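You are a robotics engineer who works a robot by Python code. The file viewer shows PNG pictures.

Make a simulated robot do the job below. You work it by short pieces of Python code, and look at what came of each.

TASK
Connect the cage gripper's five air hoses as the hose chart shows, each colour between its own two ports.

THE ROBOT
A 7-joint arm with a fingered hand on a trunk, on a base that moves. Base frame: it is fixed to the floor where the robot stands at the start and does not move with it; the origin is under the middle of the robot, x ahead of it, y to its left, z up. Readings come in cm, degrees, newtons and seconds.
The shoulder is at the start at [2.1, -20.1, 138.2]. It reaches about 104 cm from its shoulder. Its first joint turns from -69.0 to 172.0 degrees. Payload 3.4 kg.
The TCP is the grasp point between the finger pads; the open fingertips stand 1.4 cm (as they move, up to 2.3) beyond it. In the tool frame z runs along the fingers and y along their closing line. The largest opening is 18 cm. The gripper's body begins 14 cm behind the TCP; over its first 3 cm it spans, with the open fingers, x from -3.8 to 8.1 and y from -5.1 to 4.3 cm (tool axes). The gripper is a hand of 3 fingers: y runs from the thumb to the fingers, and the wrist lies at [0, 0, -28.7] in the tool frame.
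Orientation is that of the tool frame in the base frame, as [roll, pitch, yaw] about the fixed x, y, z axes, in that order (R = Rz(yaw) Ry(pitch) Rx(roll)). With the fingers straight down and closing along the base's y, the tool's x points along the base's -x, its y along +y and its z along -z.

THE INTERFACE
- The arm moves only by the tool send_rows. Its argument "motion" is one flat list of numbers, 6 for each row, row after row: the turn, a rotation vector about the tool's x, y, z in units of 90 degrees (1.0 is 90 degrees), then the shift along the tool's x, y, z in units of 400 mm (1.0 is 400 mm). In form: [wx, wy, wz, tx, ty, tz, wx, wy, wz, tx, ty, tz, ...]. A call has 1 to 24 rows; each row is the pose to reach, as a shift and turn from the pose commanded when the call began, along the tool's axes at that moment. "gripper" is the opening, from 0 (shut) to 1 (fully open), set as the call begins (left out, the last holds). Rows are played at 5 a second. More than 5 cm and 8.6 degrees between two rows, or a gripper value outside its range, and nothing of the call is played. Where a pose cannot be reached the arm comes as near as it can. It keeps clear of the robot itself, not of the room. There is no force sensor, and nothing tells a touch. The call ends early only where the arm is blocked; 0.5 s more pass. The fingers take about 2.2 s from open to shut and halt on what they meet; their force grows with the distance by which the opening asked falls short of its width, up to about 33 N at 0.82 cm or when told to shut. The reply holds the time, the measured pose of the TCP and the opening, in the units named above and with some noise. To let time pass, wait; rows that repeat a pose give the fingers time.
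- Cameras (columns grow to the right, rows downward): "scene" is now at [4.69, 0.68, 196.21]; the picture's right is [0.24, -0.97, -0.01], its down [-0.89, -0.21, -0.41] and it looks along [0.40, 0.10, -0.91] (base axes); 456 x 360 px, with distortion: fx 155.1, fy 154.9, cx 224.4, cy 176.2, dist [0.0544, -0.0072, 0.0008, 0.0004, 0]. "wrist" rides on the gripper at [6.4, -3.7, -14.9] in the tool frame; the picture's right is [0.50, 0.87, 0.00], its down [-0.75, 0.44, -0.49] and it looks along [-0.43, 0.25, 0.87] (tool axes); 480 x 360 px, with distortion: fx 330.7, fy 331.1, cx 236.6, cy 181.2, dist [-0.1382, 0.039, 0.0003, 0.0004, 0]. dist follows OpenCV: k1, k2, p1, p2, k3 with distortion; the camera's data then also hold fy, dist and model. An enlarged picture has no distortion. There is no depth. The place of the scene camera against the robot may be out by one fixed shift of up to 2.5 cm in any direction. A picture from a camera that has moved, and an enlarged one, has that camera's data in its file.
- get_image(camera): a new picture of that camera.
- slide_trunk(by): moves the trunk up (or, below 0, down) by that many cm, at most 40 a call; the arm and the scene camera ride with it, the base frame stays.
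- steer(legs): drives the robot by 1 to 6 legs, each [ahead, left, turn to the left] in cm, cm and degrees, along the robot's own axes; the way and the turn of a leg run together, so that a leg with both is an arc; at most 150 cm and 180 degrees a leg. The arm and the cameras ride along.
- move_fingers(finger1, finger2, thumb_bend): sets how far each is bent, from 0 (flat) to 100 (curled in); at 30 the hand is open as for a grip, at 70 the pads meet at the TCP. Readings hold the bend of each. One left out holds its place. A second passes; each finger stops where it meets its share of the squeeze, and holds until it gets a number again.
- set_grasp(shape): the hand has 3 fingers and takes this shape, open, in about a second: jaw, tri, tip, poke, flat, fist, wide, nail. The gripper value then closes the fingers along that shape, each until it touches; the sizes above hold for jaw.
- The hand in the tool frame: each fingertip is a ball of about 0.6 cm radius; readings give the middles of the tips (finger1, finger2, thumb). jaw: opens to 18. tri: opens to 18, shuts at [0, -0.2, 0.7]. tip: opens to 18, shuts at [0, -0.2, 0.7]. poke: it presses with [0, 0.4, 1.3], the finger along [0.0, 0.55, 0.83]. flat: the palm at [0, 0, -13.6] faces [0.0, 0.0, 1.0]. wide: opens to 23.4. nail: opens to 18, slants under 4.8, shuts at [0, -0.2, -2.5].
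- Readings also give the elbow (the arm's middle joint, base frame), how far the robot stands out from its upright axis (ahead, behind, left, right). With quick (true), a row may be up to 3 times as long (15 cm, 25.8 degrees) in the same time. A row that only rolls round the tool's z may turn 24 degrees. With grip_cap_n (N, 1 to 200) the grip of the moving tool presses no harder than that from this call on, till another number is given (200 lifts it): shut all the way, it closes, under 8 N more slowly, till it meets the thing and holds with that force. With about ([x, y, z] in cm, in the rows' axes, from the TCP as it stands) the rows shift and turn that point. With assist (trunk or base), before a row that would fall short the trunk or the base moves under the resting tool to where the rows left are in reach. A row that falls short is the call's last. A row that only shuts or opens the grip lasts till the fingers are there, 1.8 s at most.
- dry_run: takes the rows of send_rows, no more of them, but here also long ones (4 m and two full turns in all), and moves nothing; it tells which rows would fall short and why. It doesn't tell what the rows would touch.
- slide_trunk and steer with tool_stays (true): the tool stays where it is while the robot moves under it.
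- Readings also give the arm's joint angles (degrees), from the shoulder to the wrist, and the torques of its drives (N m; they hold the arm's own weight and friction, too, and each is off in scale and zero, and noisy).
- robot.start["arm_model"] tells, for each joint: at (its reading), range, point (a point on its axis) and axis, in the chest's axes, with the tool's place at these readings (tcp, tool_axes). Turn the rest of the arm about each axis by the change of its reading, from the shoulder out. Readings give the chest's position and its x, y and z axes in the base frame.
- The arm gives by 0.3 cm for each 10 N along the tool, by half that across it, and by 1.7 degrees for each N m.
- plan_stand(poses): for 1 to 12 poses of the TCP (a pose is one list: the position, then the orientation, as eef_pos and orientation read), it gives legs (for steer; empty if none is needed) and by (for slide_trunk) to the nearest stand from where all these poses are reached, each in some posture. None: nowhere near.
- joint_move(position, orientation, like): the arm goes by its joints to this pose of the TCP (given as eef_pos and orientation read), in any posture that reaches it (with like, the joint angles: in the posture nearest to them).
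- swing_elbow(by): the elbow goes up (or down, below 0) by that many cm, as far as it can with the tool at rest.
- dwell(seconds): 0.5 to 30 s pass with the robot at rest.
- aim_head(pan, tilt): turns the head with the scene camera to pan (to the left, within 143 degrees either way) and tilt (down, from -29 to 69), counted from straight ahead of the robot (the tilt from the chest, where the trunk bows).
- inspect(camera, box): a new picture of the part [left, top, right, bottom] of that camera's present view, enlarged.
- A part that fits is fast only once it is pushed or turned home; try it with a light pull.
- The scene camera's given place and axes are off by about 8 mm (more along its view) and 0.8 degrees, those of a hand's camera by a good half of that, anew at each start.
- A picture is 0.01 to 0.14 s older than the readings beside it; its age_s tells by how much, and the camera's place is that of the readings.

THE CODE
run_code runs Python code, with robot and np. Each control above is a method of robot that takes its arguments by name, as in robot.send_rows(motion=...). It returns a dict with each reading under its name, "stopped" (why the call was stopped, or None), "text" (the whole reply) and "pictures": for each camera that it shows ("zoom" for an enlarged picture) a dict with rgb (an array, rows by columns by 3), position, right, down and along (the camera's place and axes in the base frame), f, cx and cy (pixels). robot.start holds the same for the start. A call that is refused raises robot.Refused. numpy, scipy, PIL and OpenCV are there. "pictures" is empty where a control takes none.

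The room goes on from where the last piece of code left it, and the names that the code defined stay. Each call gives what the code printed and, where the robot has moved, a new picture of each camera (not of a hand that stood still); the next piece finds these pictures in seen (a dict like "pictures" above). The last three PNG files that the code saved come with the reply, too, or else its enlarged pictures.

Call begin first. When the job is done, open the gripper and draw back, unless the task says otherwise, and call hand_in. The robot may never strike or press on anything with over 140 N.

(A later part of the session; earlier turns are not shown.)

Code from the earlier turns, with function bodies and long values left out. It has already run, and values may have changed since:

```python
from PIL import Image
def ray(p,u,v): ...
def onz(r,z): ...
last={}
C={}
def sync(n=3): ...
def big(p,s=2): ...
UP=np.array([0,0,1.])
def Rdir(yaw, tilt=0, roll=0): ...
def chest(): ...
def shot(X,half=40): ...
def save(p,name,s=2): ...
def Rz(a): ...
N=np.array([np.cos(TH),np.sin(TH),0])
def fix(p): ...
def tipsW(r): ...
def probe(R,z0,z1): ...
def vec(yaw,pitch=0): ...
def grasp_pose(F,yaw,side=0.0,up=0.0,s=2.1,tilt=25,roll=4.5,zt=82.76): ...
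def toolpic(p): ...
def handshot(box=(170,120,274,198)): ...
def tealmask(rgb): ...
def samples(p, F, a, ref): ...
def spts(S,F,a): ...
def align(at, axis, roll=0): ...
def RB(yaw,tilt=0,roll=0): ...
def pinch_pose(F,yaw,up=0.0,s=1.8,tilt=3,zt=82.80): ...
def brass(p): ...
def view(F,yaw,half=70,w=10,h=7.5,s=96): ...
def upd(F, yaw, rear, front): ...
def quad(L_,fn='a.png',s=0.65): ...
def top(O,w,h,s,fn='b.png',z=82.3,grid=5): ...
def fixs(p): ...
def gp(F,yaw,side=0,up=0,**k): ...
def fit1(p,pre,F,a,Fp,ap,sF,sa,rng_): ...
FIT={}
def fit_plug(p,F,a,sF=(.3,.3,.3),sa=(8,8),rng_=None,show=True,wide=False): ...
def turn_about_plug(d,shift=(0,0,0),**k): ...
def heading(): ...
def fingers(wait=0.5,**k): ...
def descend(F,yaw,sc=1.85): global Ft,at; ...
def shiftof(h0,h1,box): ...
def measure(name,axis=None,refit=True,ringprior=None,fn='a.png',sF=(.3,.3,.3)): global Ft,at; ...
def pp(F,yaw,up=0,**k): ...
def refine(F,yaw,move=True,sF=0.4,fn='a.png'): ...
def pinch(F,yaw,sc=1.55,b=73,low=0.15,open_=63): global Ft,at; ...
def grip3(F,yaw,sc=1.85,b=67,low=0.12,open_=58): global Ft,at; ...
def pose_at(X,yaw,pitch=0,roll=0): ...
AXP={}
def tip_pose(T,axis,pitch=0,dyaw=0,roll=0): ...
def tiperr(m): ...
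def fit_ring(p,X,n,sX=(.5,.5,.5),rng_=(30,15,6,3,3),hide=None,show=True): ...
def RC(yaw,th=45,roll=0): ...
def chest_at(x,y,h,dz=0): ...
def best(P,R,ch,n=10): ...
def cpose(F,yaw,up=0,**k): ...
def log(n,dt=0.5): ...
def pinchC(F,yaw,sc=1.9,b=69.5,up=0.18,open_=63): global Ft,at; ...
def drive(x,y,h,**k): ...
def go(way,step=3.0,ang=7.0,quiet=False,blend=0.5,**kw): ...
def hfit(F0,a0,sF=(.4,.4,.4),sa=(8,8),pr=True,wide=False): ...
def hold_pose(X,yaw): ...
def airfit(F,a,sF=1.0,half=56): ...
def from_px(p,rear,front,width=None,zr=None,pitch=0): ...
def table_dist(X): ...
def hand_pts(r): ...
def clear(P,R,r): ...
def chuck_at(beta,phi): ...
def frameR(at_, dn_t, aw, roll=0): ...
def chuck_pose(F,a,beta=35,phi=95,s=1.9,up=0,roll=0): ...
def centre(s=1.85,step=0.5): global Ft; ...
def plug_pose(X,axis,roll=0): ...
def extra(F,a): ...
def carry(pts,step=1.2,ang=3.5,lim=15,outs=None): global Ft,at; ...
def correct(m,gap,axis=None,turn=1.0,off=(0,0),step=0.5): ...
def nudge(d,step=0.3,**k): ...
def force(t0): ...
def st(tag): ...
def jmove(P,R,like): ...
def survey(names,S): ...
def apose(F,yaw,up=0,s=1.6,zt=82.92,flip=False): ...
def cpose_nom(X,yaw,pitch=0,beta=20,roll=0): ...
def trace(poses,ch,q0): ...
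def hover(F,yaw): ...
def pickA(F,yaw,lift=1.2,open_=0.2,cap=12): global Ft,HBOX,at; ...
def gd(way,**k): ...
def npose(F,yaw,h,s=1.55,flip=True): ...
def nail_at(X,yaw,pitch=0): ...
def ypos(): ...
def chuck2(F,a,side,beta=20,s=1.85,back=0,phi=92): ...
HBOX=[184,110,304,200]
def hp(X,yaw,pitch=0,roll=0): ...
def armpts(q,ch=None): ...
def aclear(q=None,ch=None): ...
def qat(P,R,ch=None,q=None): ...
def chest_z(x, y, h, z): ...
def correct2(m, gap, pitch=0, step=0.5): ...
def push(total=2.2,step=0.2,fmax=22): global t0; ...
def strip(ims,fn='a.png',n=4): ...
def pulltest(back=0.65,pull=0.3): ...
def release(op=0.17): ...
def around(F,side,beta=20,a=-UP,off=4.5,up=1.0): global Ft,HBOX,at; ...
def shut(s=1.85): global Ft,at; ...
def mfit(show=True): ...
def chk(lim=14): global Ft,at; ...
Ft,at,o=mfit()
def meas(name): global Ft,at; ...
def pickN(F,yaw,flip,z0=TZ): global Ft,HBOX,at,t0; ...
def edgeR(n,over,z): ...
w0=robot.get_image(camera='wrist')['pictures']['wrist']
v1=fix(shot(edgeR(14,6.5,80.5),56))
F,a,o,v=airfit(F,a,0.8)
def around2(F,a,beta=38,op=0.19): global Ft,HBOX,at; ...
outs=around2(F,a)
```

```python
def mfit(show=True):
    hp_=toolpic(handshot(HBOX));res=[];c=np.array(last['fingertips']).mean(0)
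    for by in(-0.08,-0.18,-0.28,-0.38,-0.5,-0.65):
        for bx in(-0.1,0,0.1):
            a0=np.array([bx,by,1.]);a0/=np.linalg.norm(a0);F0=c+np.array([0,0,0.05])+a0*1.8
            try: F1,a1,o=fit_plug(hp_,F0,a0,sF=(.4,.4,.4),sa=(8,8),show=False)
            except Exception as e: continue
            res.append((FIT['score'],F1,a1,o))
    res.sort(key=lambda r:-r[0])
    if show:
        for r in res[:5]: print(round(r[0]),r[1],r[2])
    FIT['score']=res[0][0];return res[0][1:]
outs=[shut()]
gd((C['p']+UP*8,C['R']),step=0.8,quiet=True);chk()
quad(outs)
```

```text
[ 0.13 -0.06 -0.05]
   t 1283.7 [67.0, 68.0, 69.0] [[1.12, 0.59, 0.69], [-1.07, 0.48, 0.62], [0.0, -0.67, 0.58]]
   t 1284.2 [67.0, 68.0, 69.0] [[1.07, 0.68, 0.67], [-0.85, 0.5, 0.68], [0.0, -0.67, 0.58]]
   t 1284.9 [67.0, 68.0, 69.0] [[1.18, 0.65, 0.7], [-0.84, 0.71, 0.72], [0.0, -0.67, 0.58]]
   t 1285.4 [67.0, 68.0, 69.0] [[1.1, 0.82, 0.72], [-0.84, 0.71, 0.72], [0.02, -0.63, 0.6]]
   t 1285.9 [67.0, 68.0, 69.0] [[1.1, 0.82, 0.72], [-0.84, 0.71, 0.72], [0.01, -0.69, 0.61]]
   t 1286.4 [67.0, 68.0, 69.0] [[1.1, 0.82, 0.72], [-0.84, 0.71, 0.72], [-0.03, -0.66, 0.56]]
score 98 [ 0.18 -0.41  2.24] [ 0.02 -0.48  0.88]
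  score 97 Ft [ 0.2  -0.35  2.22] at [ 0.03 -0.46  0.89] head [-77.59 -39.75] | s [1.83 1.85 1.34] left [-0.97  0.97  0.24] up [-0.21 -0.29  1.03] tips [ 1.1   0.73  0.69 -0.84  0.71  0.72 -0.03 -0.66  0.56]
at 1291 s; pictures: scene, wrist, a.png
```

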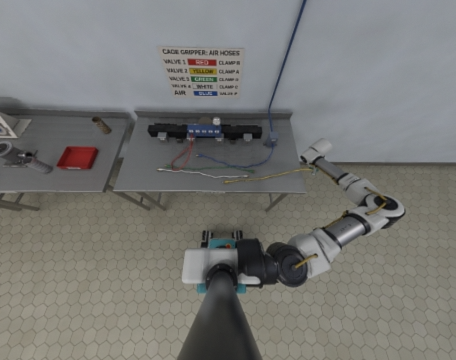

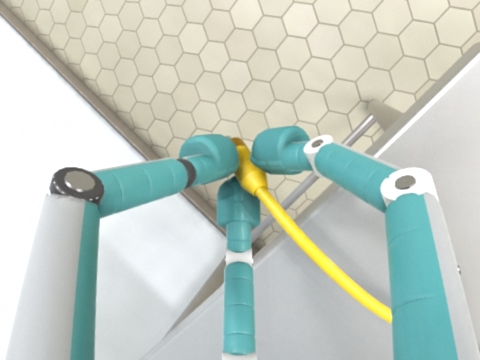

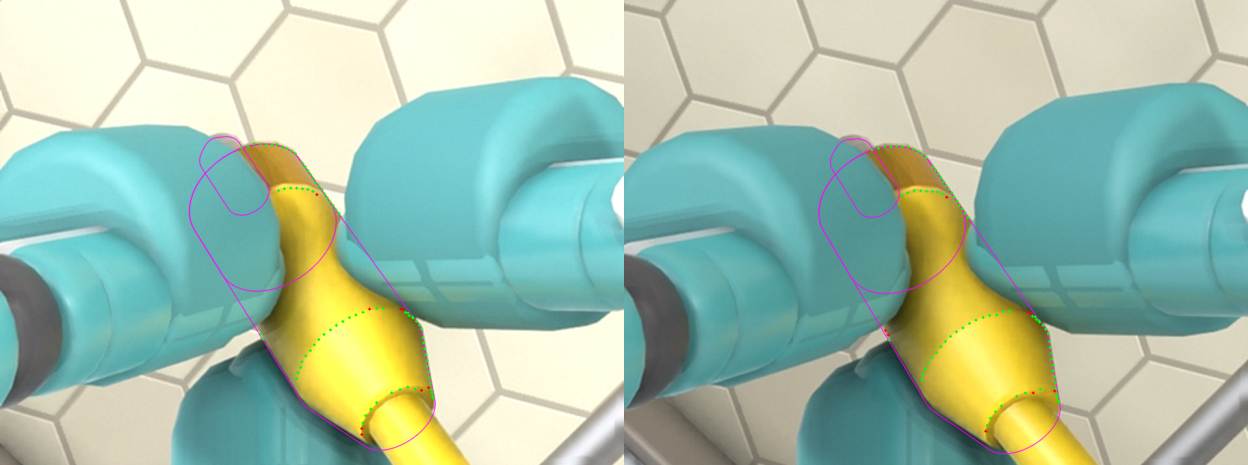

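```python
outs=[]
gd((C['p']-UP*5,C['R']),step=0.8,quiet=True)
for k in range(2):
    p0=C['p'].copy();R0=C['R'].copy()
    go([(p0+d,R0) for d in [UP*1.5,N*1.5,UP*1.5-N*1.5,0*UP]*4],step=3,quiet=True);chk()
quad(outs)
```

```text
score 98 Ft [ 0.21 -0.27  2.29] at [ 0.03 -0.42  0.91] head [-77.86 -42.57] | s [1.84 1.86 1.42] left [-0.96  0.98  0.25] up [-0.2  -0.29  1.06] tips [ 1.1   0.73  0.69 -0.84  0.71  0.72 -0.03 -0.66  0.56]
  score 97 Ft [ 0.22 -0.25  2.28] at [ 0.03 -0.41  0.91] head [-77.89 -43.11] | s [1.82 1.85 1.41] left [-0.96  0.98  0.25] up [-0.2  -0.29  1.06] tips [ 1.1   0.73  0.69 -0.84  0.71  0.72 -0.03 -0.66  0.56]
at 1308 s; pictures: scene, wrist, a.png
```

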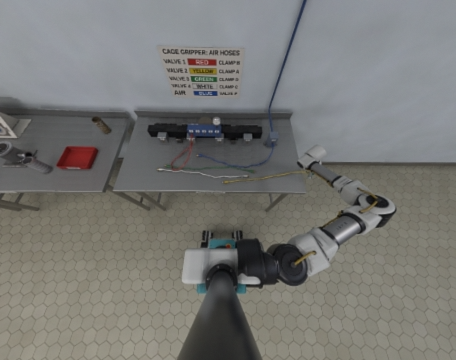

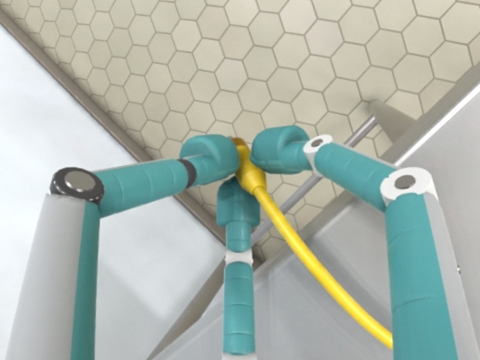

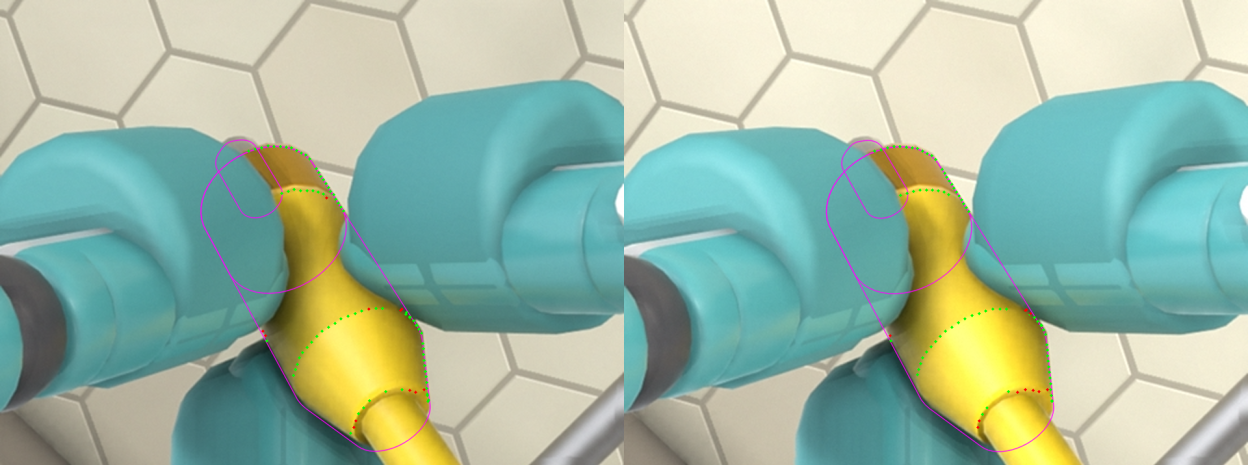

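```python
outs=[]
w1=[hp([62,-50,95],290,-38),hp([62,-42,112],320,-20),hp([60,-32,128],350,-5)]
t=trace([(C['p'],C['R'])]+w1,chest(),last['joint angles']);print(t)
gd(w1[:1],step=1.2,ang=4,quiet=True)
drive(-16,2,8,tool_stays=True)
gd(w1[1:],step=1.2,ang=4);chk()
r=robot.slide_trunk(by=11);last.update(r);sync(1);print(r['eef_pos'])
gd([hp([56,-22,150],368,10)],step=1.2,ang=4);chk()
r=robot.steer(legs=[[-24,0,0]]);last.update(r);sync(1);print(r['robot x, y, heading'],r['eef_pos']);robot.dwell(seconds=2);chk()
quad(outs)
```

```text
(3, [[75, 68, -93, 88, 62, -78, -70], [80, 75, -84, 103, 58, -91, -73], [88, 82, -80, 129, 47, -95, -90], [93, 89, -64, 141, 55, -82, -112]])
base [-16.5, 1.84, 7.7] None tcp [61.65, -48.67, 96.74]
at [57.95, -31.59, 128.99] err [ 0.02 -0.09  0.1 ] [ 0.23 -0.38 -0.04] w 0.84 q [122.2, 73.3, -105.3, 119.5, 49.0, -69.8, -110.5]
  score 95 Ft [ 0.18 -0.22  2.52] at [ 0.06 -0.49  0.87] head [-11.76   0.39] | s [2.   2.08 1.55] left [-1.04  1.11  0.04] up [0.04 0.23 1.14] tips [ 1.1   0.73  0.69 -1.06  0.58  0.67  0.02 -0.46  0.62]
<string>:39: RuntimeWarning: invalid value encountered in sqrt
[57.92, -31.66, 139.86]
at [53.76, -22.26, 150.69] err [0.2  0.08 0.07] [-0.3   0.22 -0.16] w 0.01 q [90.3, 70.7, -57.3, 123.8, 55.4, -69.7, -128.9]
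  score 4 Ft [ 0.16 -0.59  2.31] at [ 0.06 -0.5   0.87] head [ 7.86 10.27] | s [1.88 1.81 1.69] left [-0.5   0.5   0.04] up [-0.04 -0.07  0.52] tips [ 0.55  0.38  0.67 -0.45  0.37  0.82  0.   -0.2   0.6 ]
   refit 5 [ 0.23 -0.7   2.31] [ 0.1  -0.54  0.84]
Traceback (most recent call last):
  File "code159", line 9, in <module>
    gd([hp([56,-22,150],368,10)],step=1.2,ang=4);chk()
                                                 ~~~^^
  File "code146", line 23, in chk
    if FIT['score']<55: quad(outs[-4:]);raise RuntimeError('plug fit lost')
                                        ^^^^^^^^^^^^^^^^^^^^^^^^^^^^^^^^^^^
RuntimeError: plug fit lost
at 1340 s; pictures: scene, wrist, a.png
```

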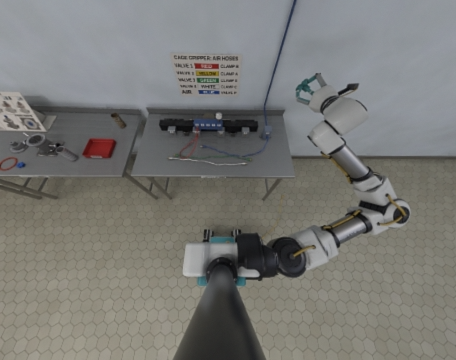

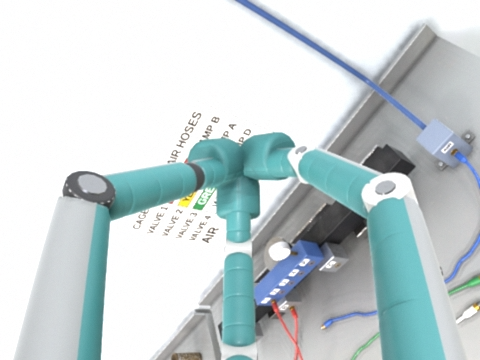

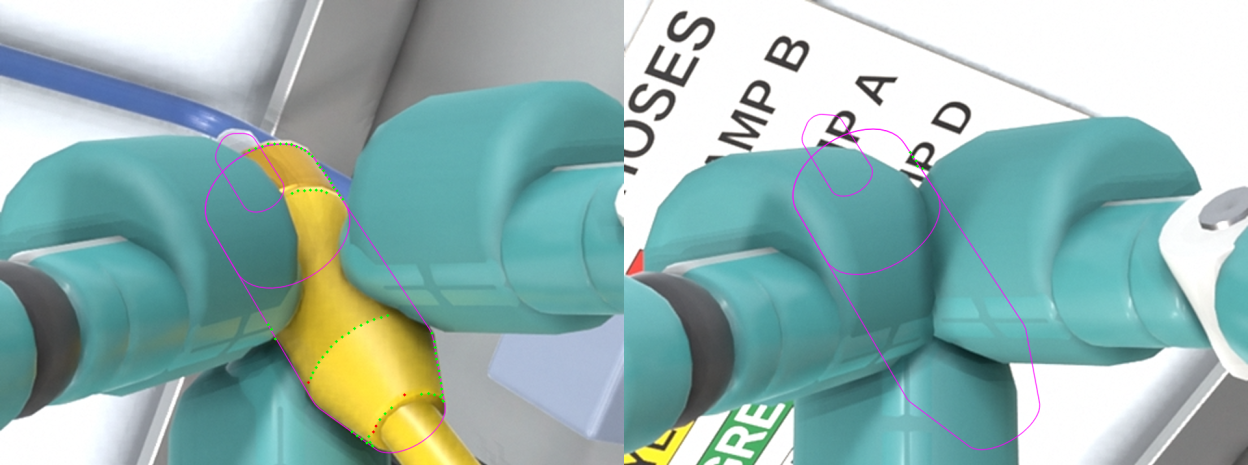

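```python
AXP.clear()
robot.dwell(seconds=2)
z=robot.inspect(camera='scene',box=[150,110,370,284])['pictures']['zoom'];save(z,'a.png',3)
zz=top([62,0],130,70,8)
```

```text
at 1342 s; pictures: scene, wrist, a.png, b.png
```

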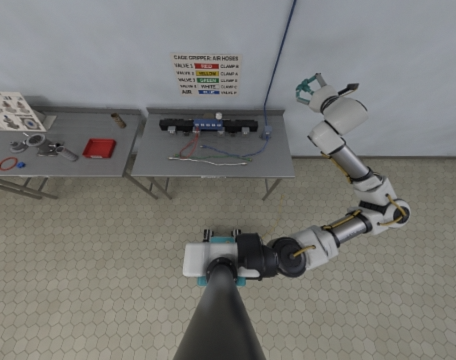

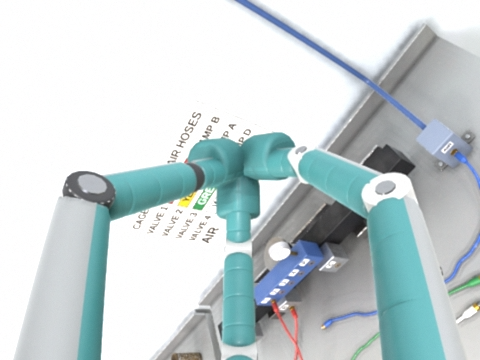

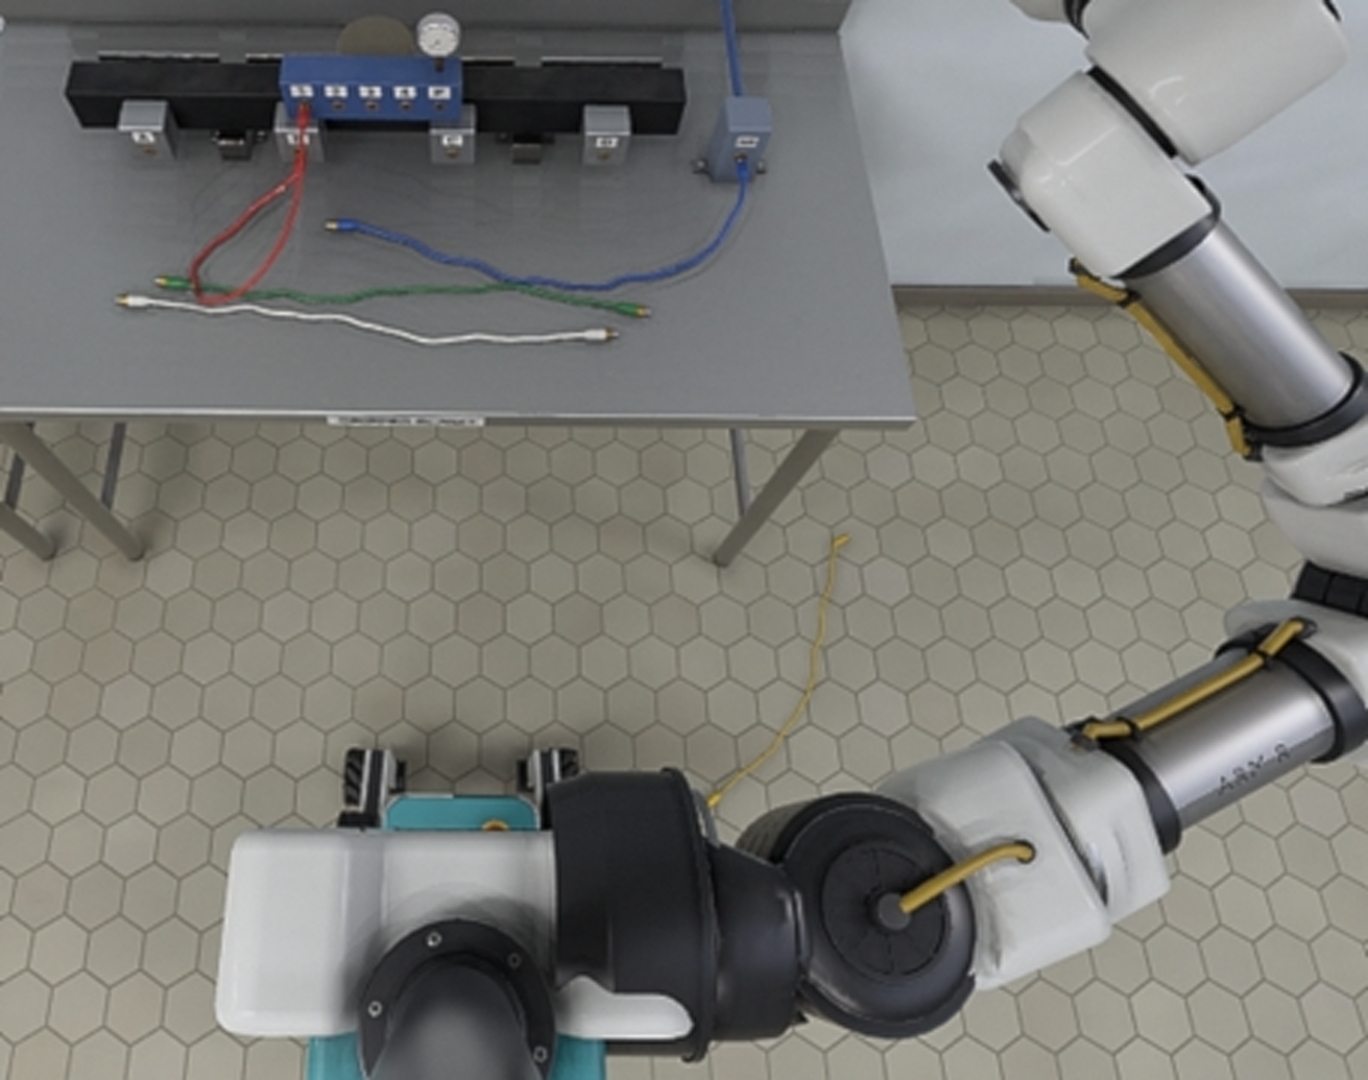

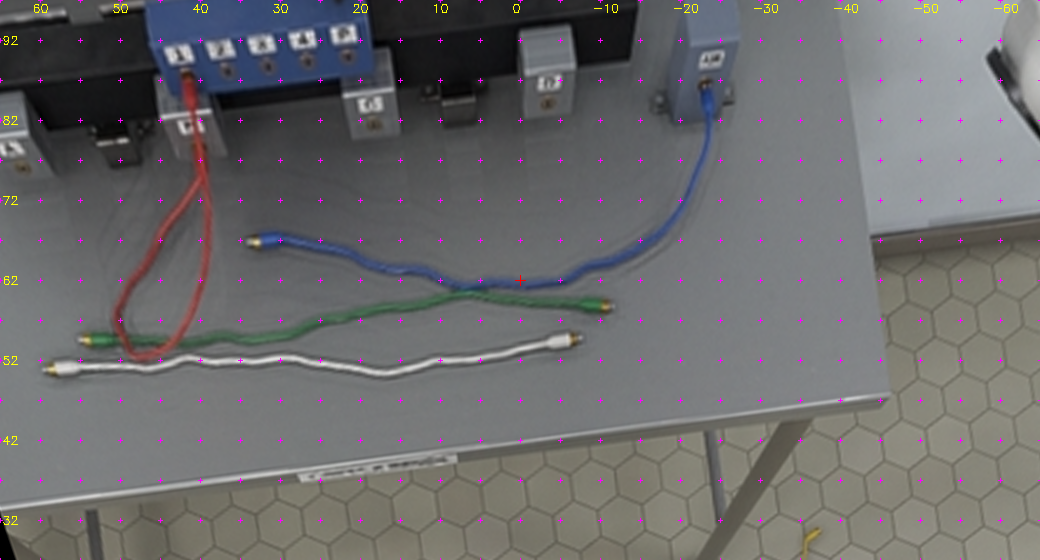

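```python
for uv in[(712,802),(722,792),(842,540),(836,548),(800,720),(722,562)]: print(onz(ray(z,uv[0]/3,uv[1]/3),0.6))
z2=robot.inspect(camera='scene',box=[245,215,305,262])['pictures']['zoom'];save(z2,'a.png',2)
z3=robot.inspect(camera='scene',box=[255,175,315,222])['pictures']['zoom'];save(z3,'b.png',2)
print(last['joint angles'],last['robot x, y, heading'],last['chest position'])
```

```text
[  6.46 -39.12   0.6 ]
[  8.46 -40.88   0.6 ]
[ 60.67 -63.61   0.6 ]
[ 58.78 -62.37   0.6 ]
[ 23.44 -55.13   0.6 ]
[ 52.56 -39.34   0.6 ]
[90.2, 70.8, -57.3, 123.8, 55.3, -69.6, -128.8] [-16.49, 1.83, 7.7] [-15.74, 1.34, 136.92]
at 1342 s; pictures: a.png, b.png
```

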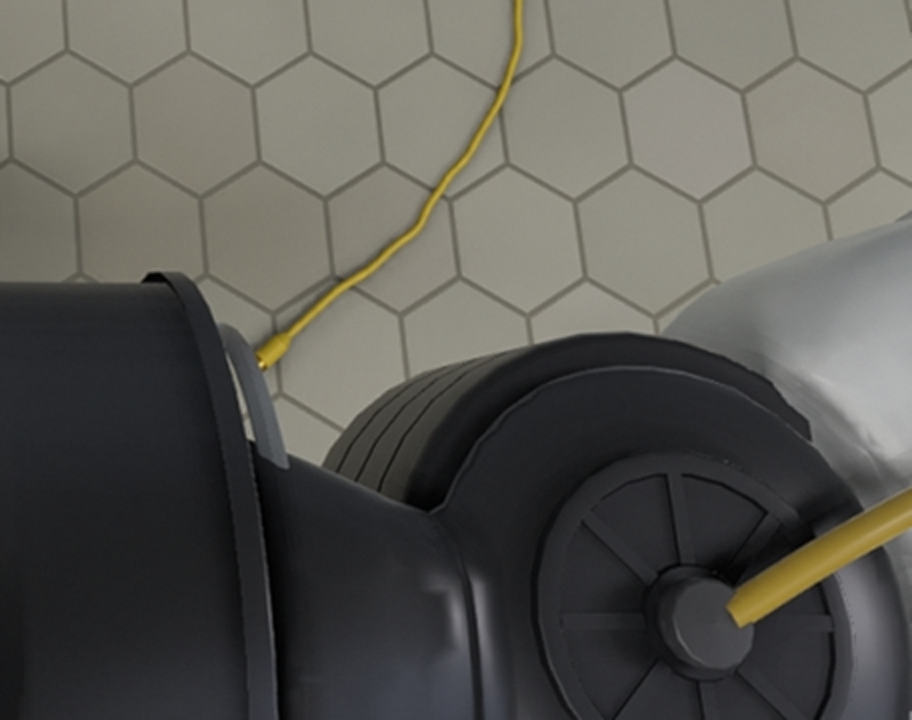

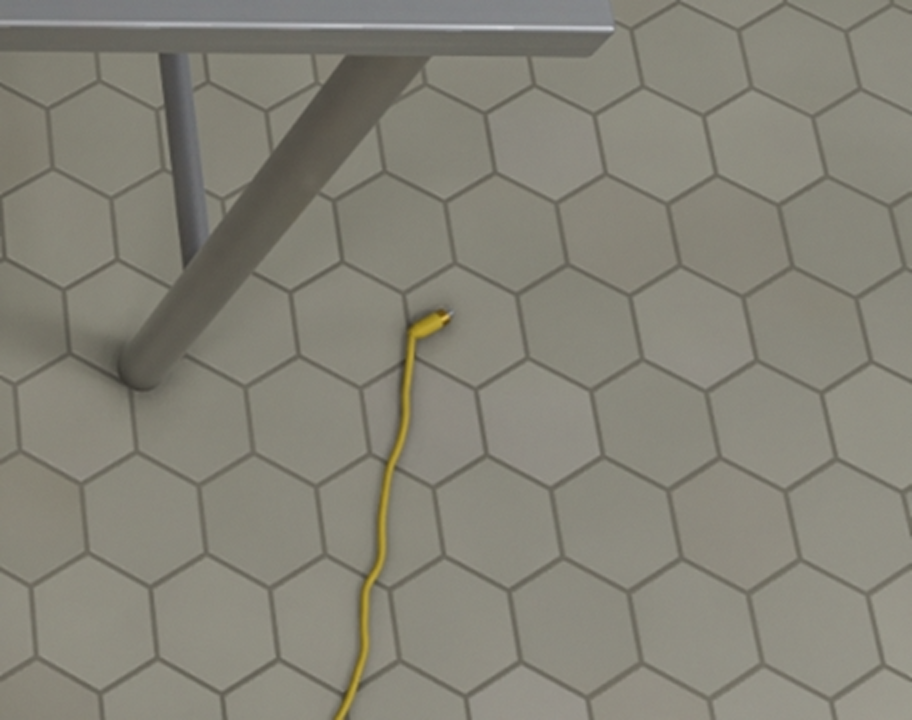

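```python
robot.send_rows(motion=[0]*6,gripper=0.2)
drive(-43,-15,10)
w1=[cpose_nom([22,-38,125],350,-25,10),cpose_nom([16,-40,105],290,-65,10)]
w2=[(np.array([12,-40,88.]),Rdir(140+180,0))]
t=trace([(C['p'],C['R'])]+w1+w2,chest(),last['joint angles']);print(t)
gd(w1);gd(w2)
robot.set_grasp(shape='nail');robot.send_rows(motion=[0]*6,gripper=0.2)
gd((np.array([10,-40,70.]),C['R']))
r=robot.slide_trunk(by=-25);last.update(r);print(r['stopped'],r['eef_pos'],r['joint angles'],r['chest position'],r['elbow']);sync(1)
```

```text
base [-42.21, -14.93, 10.8] None tcp [28.57, -35.59, 150.8]
(0, [[96, 73, -65, 123, 56, -66, -128], [85, 73, -84, 144, 35, -92, -93], [96, 59, -101, 118, 79, -94, -43], [60, 64, -84, 111, 69, -75, 9]])
at [15.68, -38.94, 107.51] err [0.02 0.12 0.06] [-0.35  0.05 -0.23] w 3.6 q [76.4, 58.4, -76.9, 118.1, 73.8, -106.2, -44.5]
at [12.15, -40.01, 88.27] err [ 0.15 -0.01  0.27] [-0.05 -0.22  0.  ] w 3.6 q [53.3, 63.8, -76.0, 111.8, 67.5, -78.2, 8.9]
at [10.24, -39.92, 69.9] err [ 0.24  0.08 -0.1 ] [ 0.04 -0.03  0.1 ] w 3.69 q [41.1, 53.0, -82.4, 92.4, 56.6, -60.7, 6.9]
None [10.06, -39.91, 44.91] [30.2, 53.9, -60.3, 99.8, 47.7, -68.3, 4.4] [-37.38, -14.67, 112.16] [-16.46, -60.44, 89.27]
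at 1365 s; pictures: scene, wrist
```

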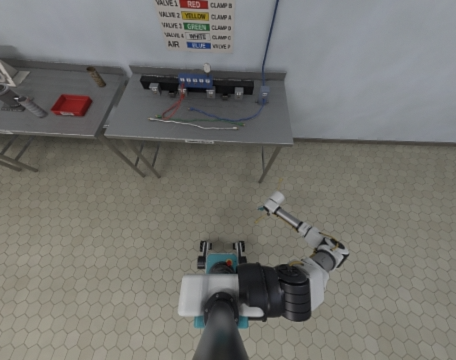

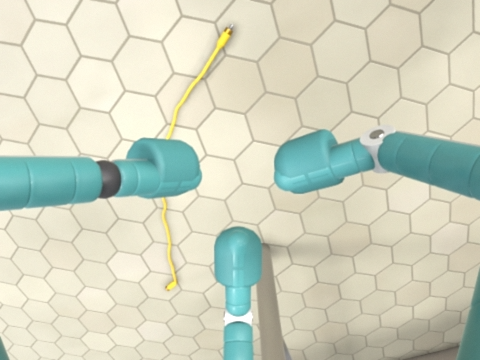

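```python
w=fix(robot.get_image(camera='wrist')['pictures']['wrist'])
A=onz(ray(w,220,46),0.65);B=onz(ray(w,229.5,29),0.65);print(A,B,np.linalg.norm(A-B))
yaw=np.degrees(np.arctan2(*(B-A)[[1,0]]));F=B
r=robot.slide_trunk(by=-20);last.update(r);sync(1)
gd(npose(F,yaw,20));F,yaw=refine(F,yaw,move=False,sF=0.8)
gd(npose(F,yaw,7));F,yaw=refine(F,yaw,move=False)
```

```text
[  8.7  -42.06   0.65] [  6.28 -39.99   0.65] 3.1896921107752094
at [7.92, -40.43, 17.64] err [0.11 0.15 0.14] [-0.28 -0.02  0.21] w 3.69 q [24.7, 51.4, -44.8, 103.7, 32.2, -63.1, 4.6]
fit: n 219 inl 191 score 262 sd [0.01 0.   0.02] [0.17 0.33]
F [  6.21 -40.     0.64] yaw 137.1 change [-0.07 -0.01 -0.01] -2.4
at [7.61, -40.89, 4.39] err [-0.11 -0.24 -0.11] [-0.2  -0.22 -0.08] w 3.69 q [29.8, 36.9, -48.6, 74.3, 30.1, -48.9, -2.4]
fit: n 175 inl 170 score 218 sd [0.01 0.   0.02] [0.11 0.24]
F [  6.18 -40.01   0.61] yaw 136.7 change [-0.03 -0.01 -0.03] -0.3
at 1373 s; pictures: scene, wrist, a.png
```

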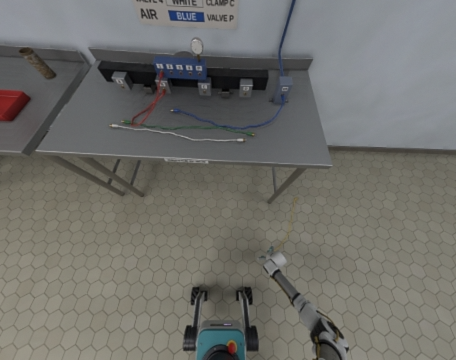

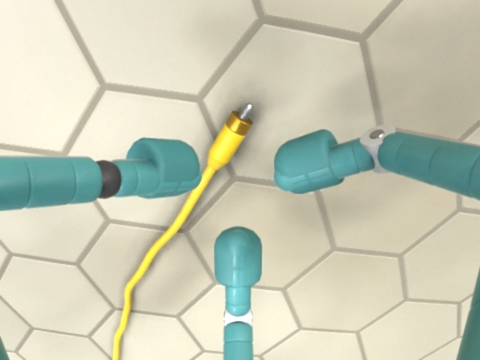

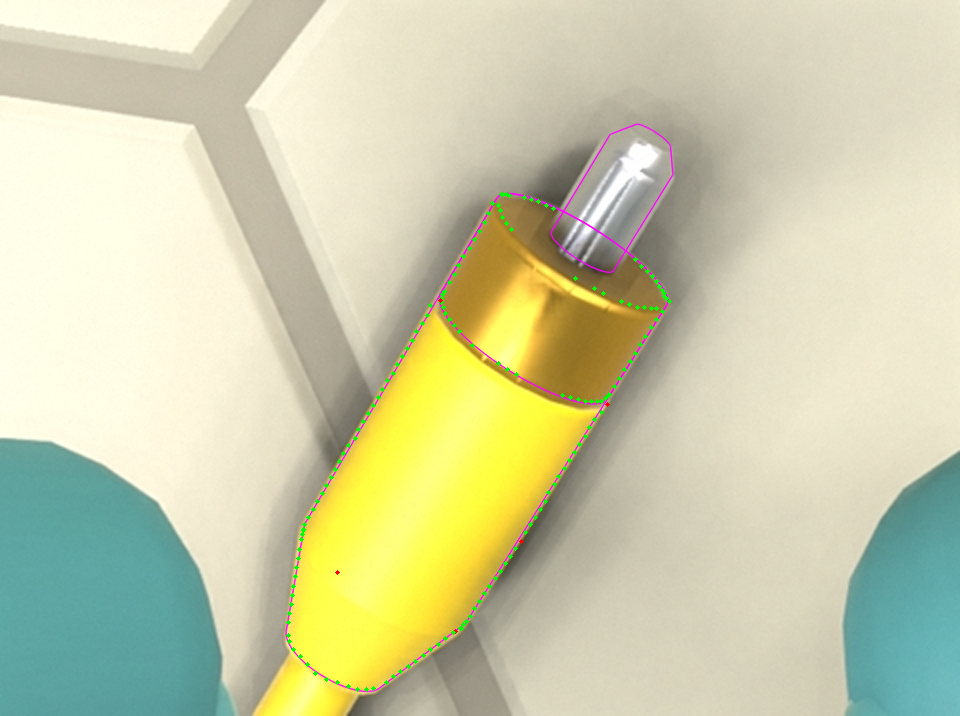

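```python
pickN(F,yaw,True,z0=0.0)
outs=[]
for d in([1,-1,5],[3,-2,8],[4,-2,10]):
    gd((C['p']+d,C['R']),step=0.8,quiet=True);chk(6)
quad(outs,'b.png')
```

```text
score 228 Ft [ 1.55 -0.53 -1.4 ] at [ 1.    0.   -0.01] head [136.67   0.34] | s [-0.62  3.66  1.56] left [-1.71 -1.76  1.83] up [1.09 1.14 1.11] tips [ 2.15  1.19 -2.49 -2.13  1.22 -2.51 -0.01 -2.36 -2.5 ]
F [  6.21 -40.13   0.83]
h 1.00 [ 0.41 -0.46 -1.44] lag [ 0.15 -0.01 -0.19] [[2.15, 1.19, -2.49], [-2.13, 1.22, -2.51], [-0.01, -2.36, -2.5]]
h 0.85 [ 0.09 -0.29 -1.57] lag [ 0.05 -0.17 -0.06] [[2.15, 1.19, -2.49], [-2.13, 1.22, -2.51], [-0.01, -2.36, -2.5]]
h 0.72 [ 0.54  0.18 -1.33] lag [ 0.14 -0.09  0.07] [[2.15, 1.19, -2.49], [-2.13, 1.22, -2.51], [0.07, -2.47, -2.51]]
h 0.60 [ 0.56  1.06 -5.46] lag [ 0.09 -0.12  0.16] [[2.15, 1.19, -2.49], [-2.13, 1.22, -2.51], [0.01, -2.39, -2.52]]
  score 225 Ft [ 1.6  -0.61 -2.56] at [ 1.   -0.01 -0.01] head [137.35   0.73] | s [-0.53  3.74  1.57] left [-1.81 -1.79  1.79] up [-0.07  0.   -0.02] tips [ 2.15  1.19 -2.49 -2.13  1.22 -2.51  0.01 -2.39 -2.52]
   t 1382.1 [72.0, 72.0, 48.0] [[1.07, 0.78, -2.56], [-1.07, 0.76, -2.42], [-0.02, -1.54, -2.61]]
   t 1382.6 [72.0, 72.0, 48.0] [[1.07, 0.78, -2.56], [-1.19, 0.71, -2.57], [-0.02, -1.54, -2.61]]
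  score 152 Ft [ 1.64 -0.47 -2.8 ] at [ 1.   -0.02 -0.05] head [138.04   2.63] | s [0.61 2.87 1.64] left [-1.24 -1.12  1.11] up [-0.21 -0.1  -0.12] tips [ 1.07  0.78 -2.56 -1.19  0.71 -2.57 -0.02 -1.54 -2.61]
   t 1385.2 [73.0, 73.0, 48.0] [[0.89, 0.57, -2.56], [-1.07, 0.6, -2.61], [-0.02, -1.54, -2.61]]
   t 1385.7 [73.0, 73.0, 48.0] [[0.98, 0.63, -2.59], [-1.07, 0.6, -2.61], [-0.02, -1.54, -2.61]]
  score 136 Ft [ 1.65 -0.48 -2.94] at [ 1.   -0.01 -0.09] head [137.35   5.09] | s [0.72 2.76 1.68] left [-1.1  -1.04  1.08] up [-0.29 -0.09 -0.18] tips [ 0.98  0.63 -2.59 -1.07  0.6  -2.61 -0.02 -1.54 -2.61]
  score 141 Ft [ 1.64 -0.51 -2.91] at [ 1.   -0.02 -0.09] head [137.79   4.91] | s [0.72 2.76 1.66] left [-1.13 -1.05  1.07] up [-0.27 -0.07 -0.16] tips [ 0.98  0.63 -2.59 -1.07  0.6  -2.61 -0.02 -1.54 -2.61]
  score 139 Ft [ 1.64 -0.53 -2.96] at [ 0.99 -0.02 -0.11] head [137.6    6.18] | s [0.7  2.66 1.67] left [-1.06 -1.07  1.05] up [-0.25  0.02 -0.17] tips [ 1.    0.54 -2.64 -0.98  0.6  -2.69 -0.02 -1.54 -2.61]
  score 146 Ft [ 1.64 -0.53 -3.1 ] at [ 0.98 -0.02 -0.18] head [137.68  10.19] | s [0.73 2.67 1.69] left [-1.06 -1.07  1.05] up [-0.34  0.06 -0.19] tips [ 1.    0.54 -2.64 -0.98  0.6  -2.69 -0.02 -1.54 -2.61]
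at 1395 s; pictures: scene, wrist, a.png, b.png
```

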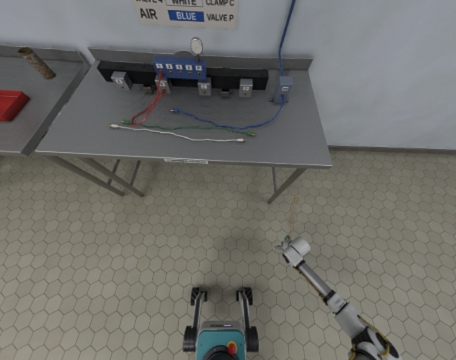

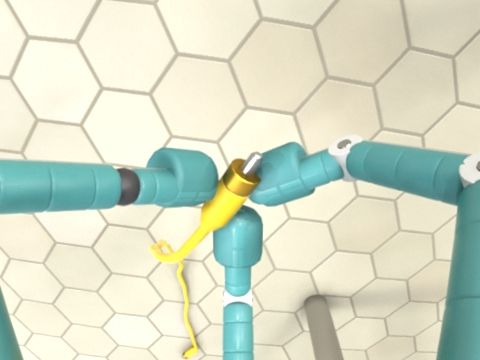

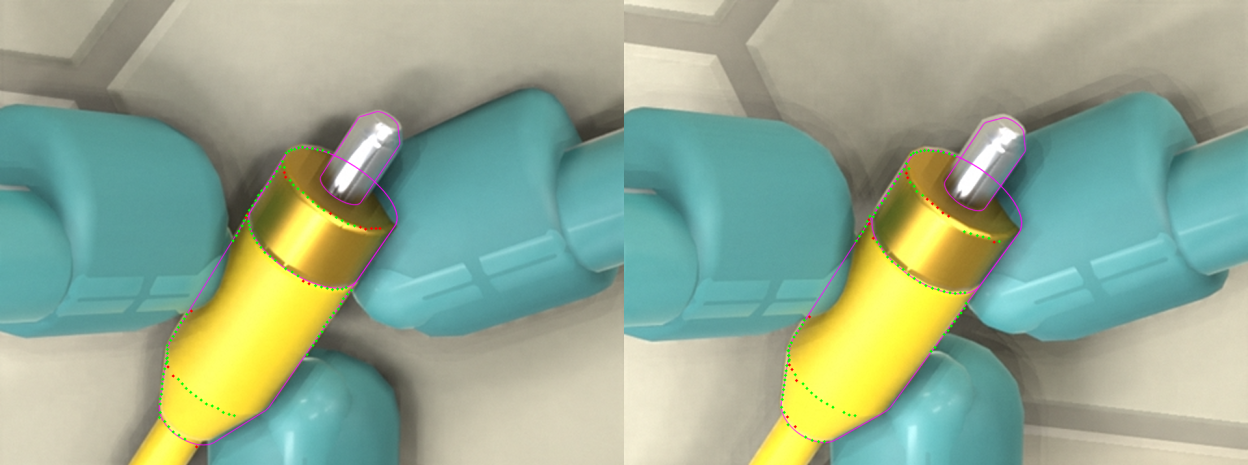

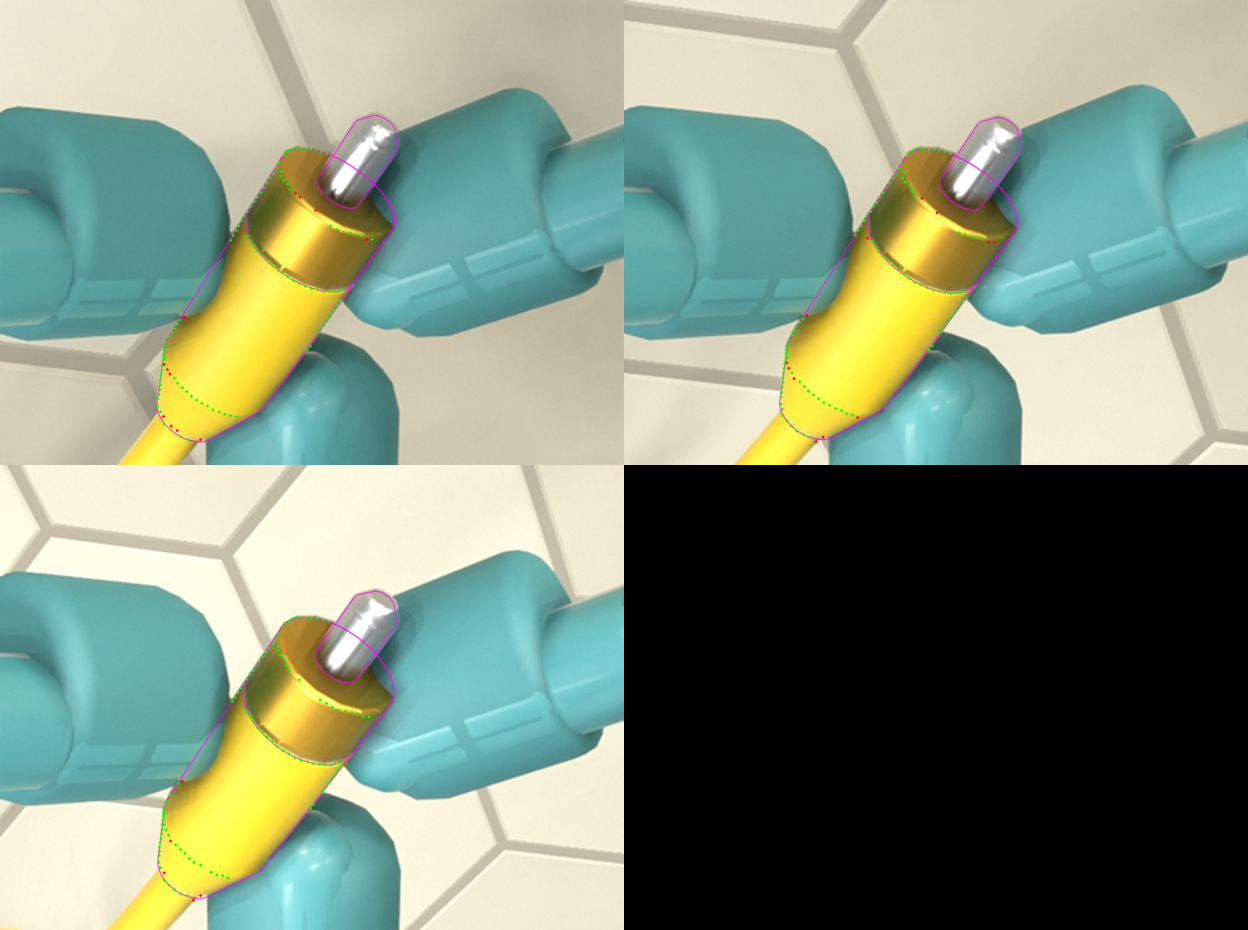

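```python
outs=[]
X=C['p']+C['R']@Ft;print(X)
w1=[nail_at(X+[3,0,0],125,20),nail_at(X+[6,0,1],95,38)]
t=trace([(C['p'],C['R'])]+w1,chest(),last['joint angles']);print(t)
gd(w1,step=1,ang=4);chk(8)
r=robot.slide_trunk(by=16);last.update(r);sync(1);print(r['eef_pos'],r['joint angles']);chk(8)
X=C['p']+C['R']@Ft
w1=[nail_at(X+[2,0,0],55,52),nail_at(X+[3,0,2],25,58)]
t=trace([(C['p'],C['R'])]+w1,chest(),last['joint angles']);print(t)
gd(w1,step=1,ang=4);chk(8)
quad(outs)
```

```text
[ 14.23 -44.95  25.84]
(43, [[34, 58, -44, 101, 47, -64, -1], [48, 55, -47, 80, 80, -67, -16], [44, 51, -30, 64, 100, -69, -15]])
at [20.52, -44.18, 23.46] err [-0.18  0.11  0.07] [ 0.24 -0.37  0.29] w 1.73 q [40.6, 49.3, -23.7, 67.4, 94.9, -70.9, -12.9]
  score 154 Ft [ 1.62 -0.53 -3.13] at [ 0.98 -0.02 -0.2 ] head [97.3 49.5] | s [0.72 2.66 1.68] left [-1.07 -1.07  1.04] up [-0.32  0.12 -0.22] tips [ 1.    0.54 -2.64 -0.98  0.6  -2.69 -0.02 -1.54 -2.61]
[20.82, -44.37, 39.27] [45.3, 32.0, -13.9, 32.5, 73.8, -81.8, -26.0]
  score 158 Ft [ 1.62 -0.53 -3.23] at [ 0.97 -0.02 -0.23] head [97.11 51.28] | s [0.76 2.68 1.72] left [-1.07 -1.08  1.04] up [-0.41  0.09 -0.26] tips [ 1.    0.54 -2.64 -0.98  0.6  -2.69 -0.02 -1.54 -2.61]
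(-1, [[52, 33, -32, 21, 90, -78, -32], [20, 34, 1, 58, 92, -58, 0], [3, 24, 8, 82, 72, -29, 33]])
at [25.23, -44.71, 41.91] err [-0.08  0.17  0.26] [ 0.04 -0.2  -0.28] w 1.75 q [4.7, 16.3, 16.7, 83.3, 66.0, -37.3, 29.8]
  score 156 Ft [ 1.54 -0.52 -3.26] at [ 0.97  0.01 -0.26] head [23.94 72.92] | s [0.81 2.6  1.64] left [ 0.74  0.95 -1.14] up [ 0.93  0.37 -0.23] tips [ 0.88  0.55 -2.55 -1.    0.49 -2.68  0.03 -1.65 -2.57]
at 1414 s; pictures: scene, wrist, a.png
```

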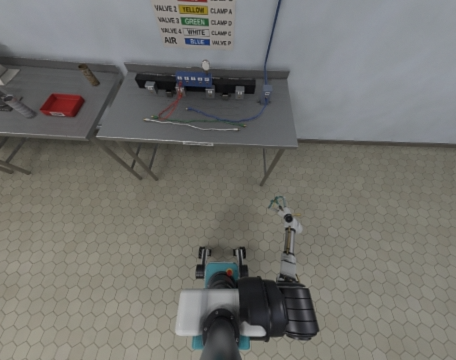

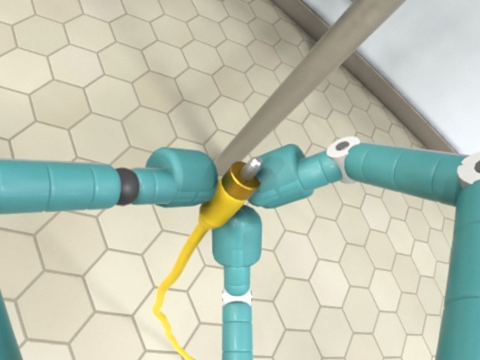

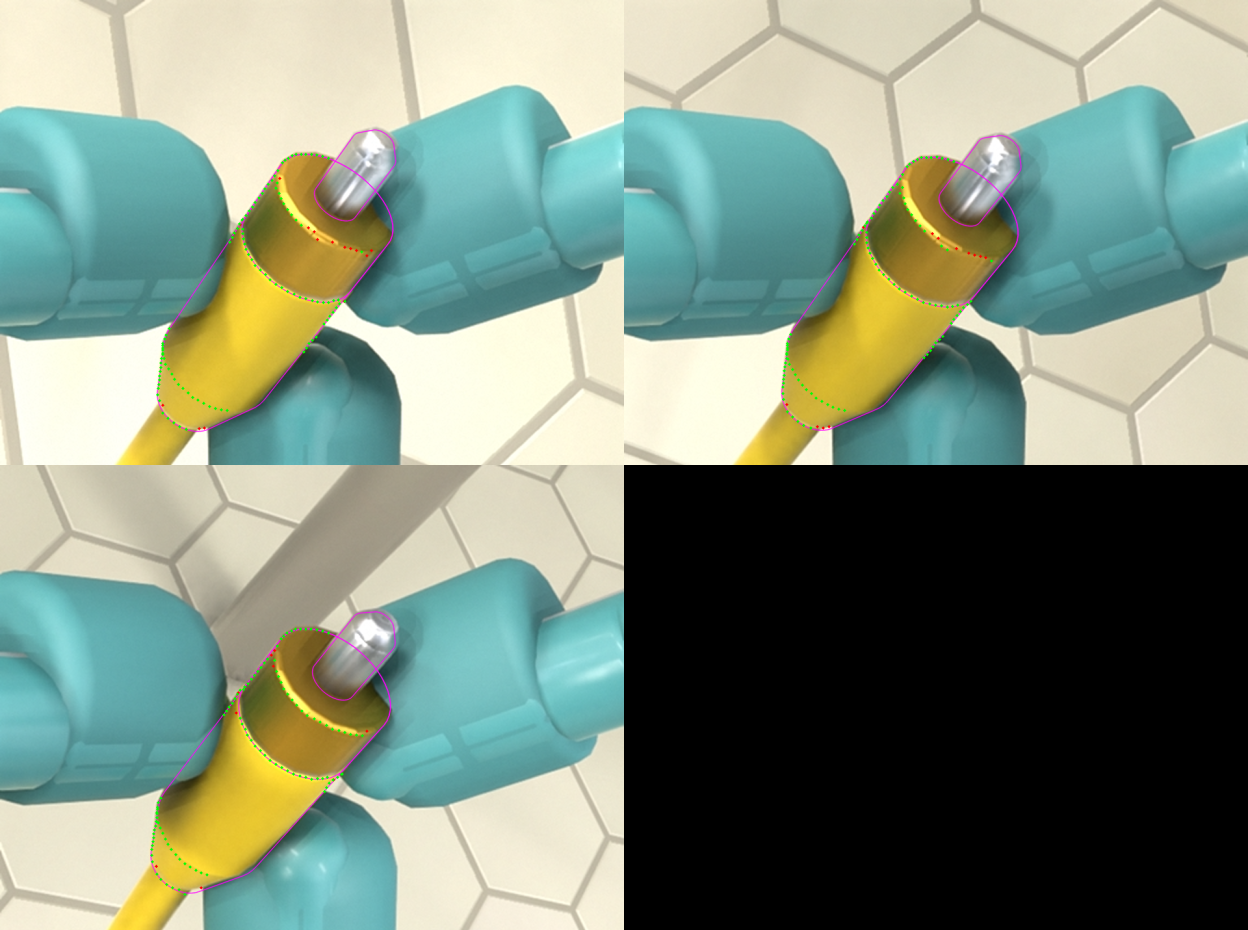

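```python
outs=[]
r=robot.slide_trunk(by=14);last.update(r);sync(1);print(r['eef_pos'],r['joint angles']);chk(8)
X=C['p']+C['R']@Ft
gd([nail_at(X+[0,0,14],20,60)],step=1,ang=4);chk(8)
robot.dwell(seconds=6);chk(8)
robot.dwell(seconds=8);chk(8)
quad(outs);print(last['elbow'],last['chest position'])
```

```text
[25.03, -44.76, 55.77] [2.1, 19.3, 10.7, 75.9, 66.4, -34.3, 31.5]
  score 163 Ft [ 1.54 -0.5  -3.3 ] at [ 0.96  0.01 -0.27] head [23.47 73.59] | s [0.82 2.6  1.7 ] left [ 0.72  0.96 -1.02] up [ 0.96  0.37 -0.34] tips [ 0.88  0.55 -2.55 -1.    0.49 -2.68 -0.05 -1.59 -2.71]
at [25.2, -44.95, 70.12] err [-0.07 -0.11  0.23] [0.32 0.01 0.12] w 1.74 q [-3.3, 15.1, 16.7, 101.7, 44.2, -44.8, 58.0]
  score 164 Ft [ 1.55 -0.48 -3.3 ] at [ 0.96  0.02 -0.27] head [15.62 75.54] | s [0.83 2.61 1.72] left [ 0.79  0.98 -1.07] up [ 0.87  0.27 -0.25] tips [ 0.88  0.55 -2.55 -1.    0.49 -2.68 -0.05 -1.59 -2.71]
  score 162 Ft [ 1.54 -0.5  -3.33] at [ 0.96  0.01 -0.28] head [17.19 76.25] | s [0.82 2.61 1.71] left [ 0.72  0.98 -1.06] up [ 0.77  0.28 -0.23] tips [ 0.87  0.43 -2.65 -1.    0.49 -2.68 -0.05 -1.59 -2.71]
  score 171 Ft [ 1.55 -0.48 -3.3 ] at [ 0.96  0.02 -0.26] head [16.   75.37] | s [0.84 2.61 1.72] left [ 0.76  0.97 -1.07] up [ 0.83  0.29 -0.24] tips [ 0.86  0.51 -2.59 -1.    0.49 -2.68 -0.05 -1.59 -2.71]
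[-34.19, -45.07, 84.84] [-40.56, -15.12, 121.84]
at 1438 s; pictures: scene, wrist, a.png
```

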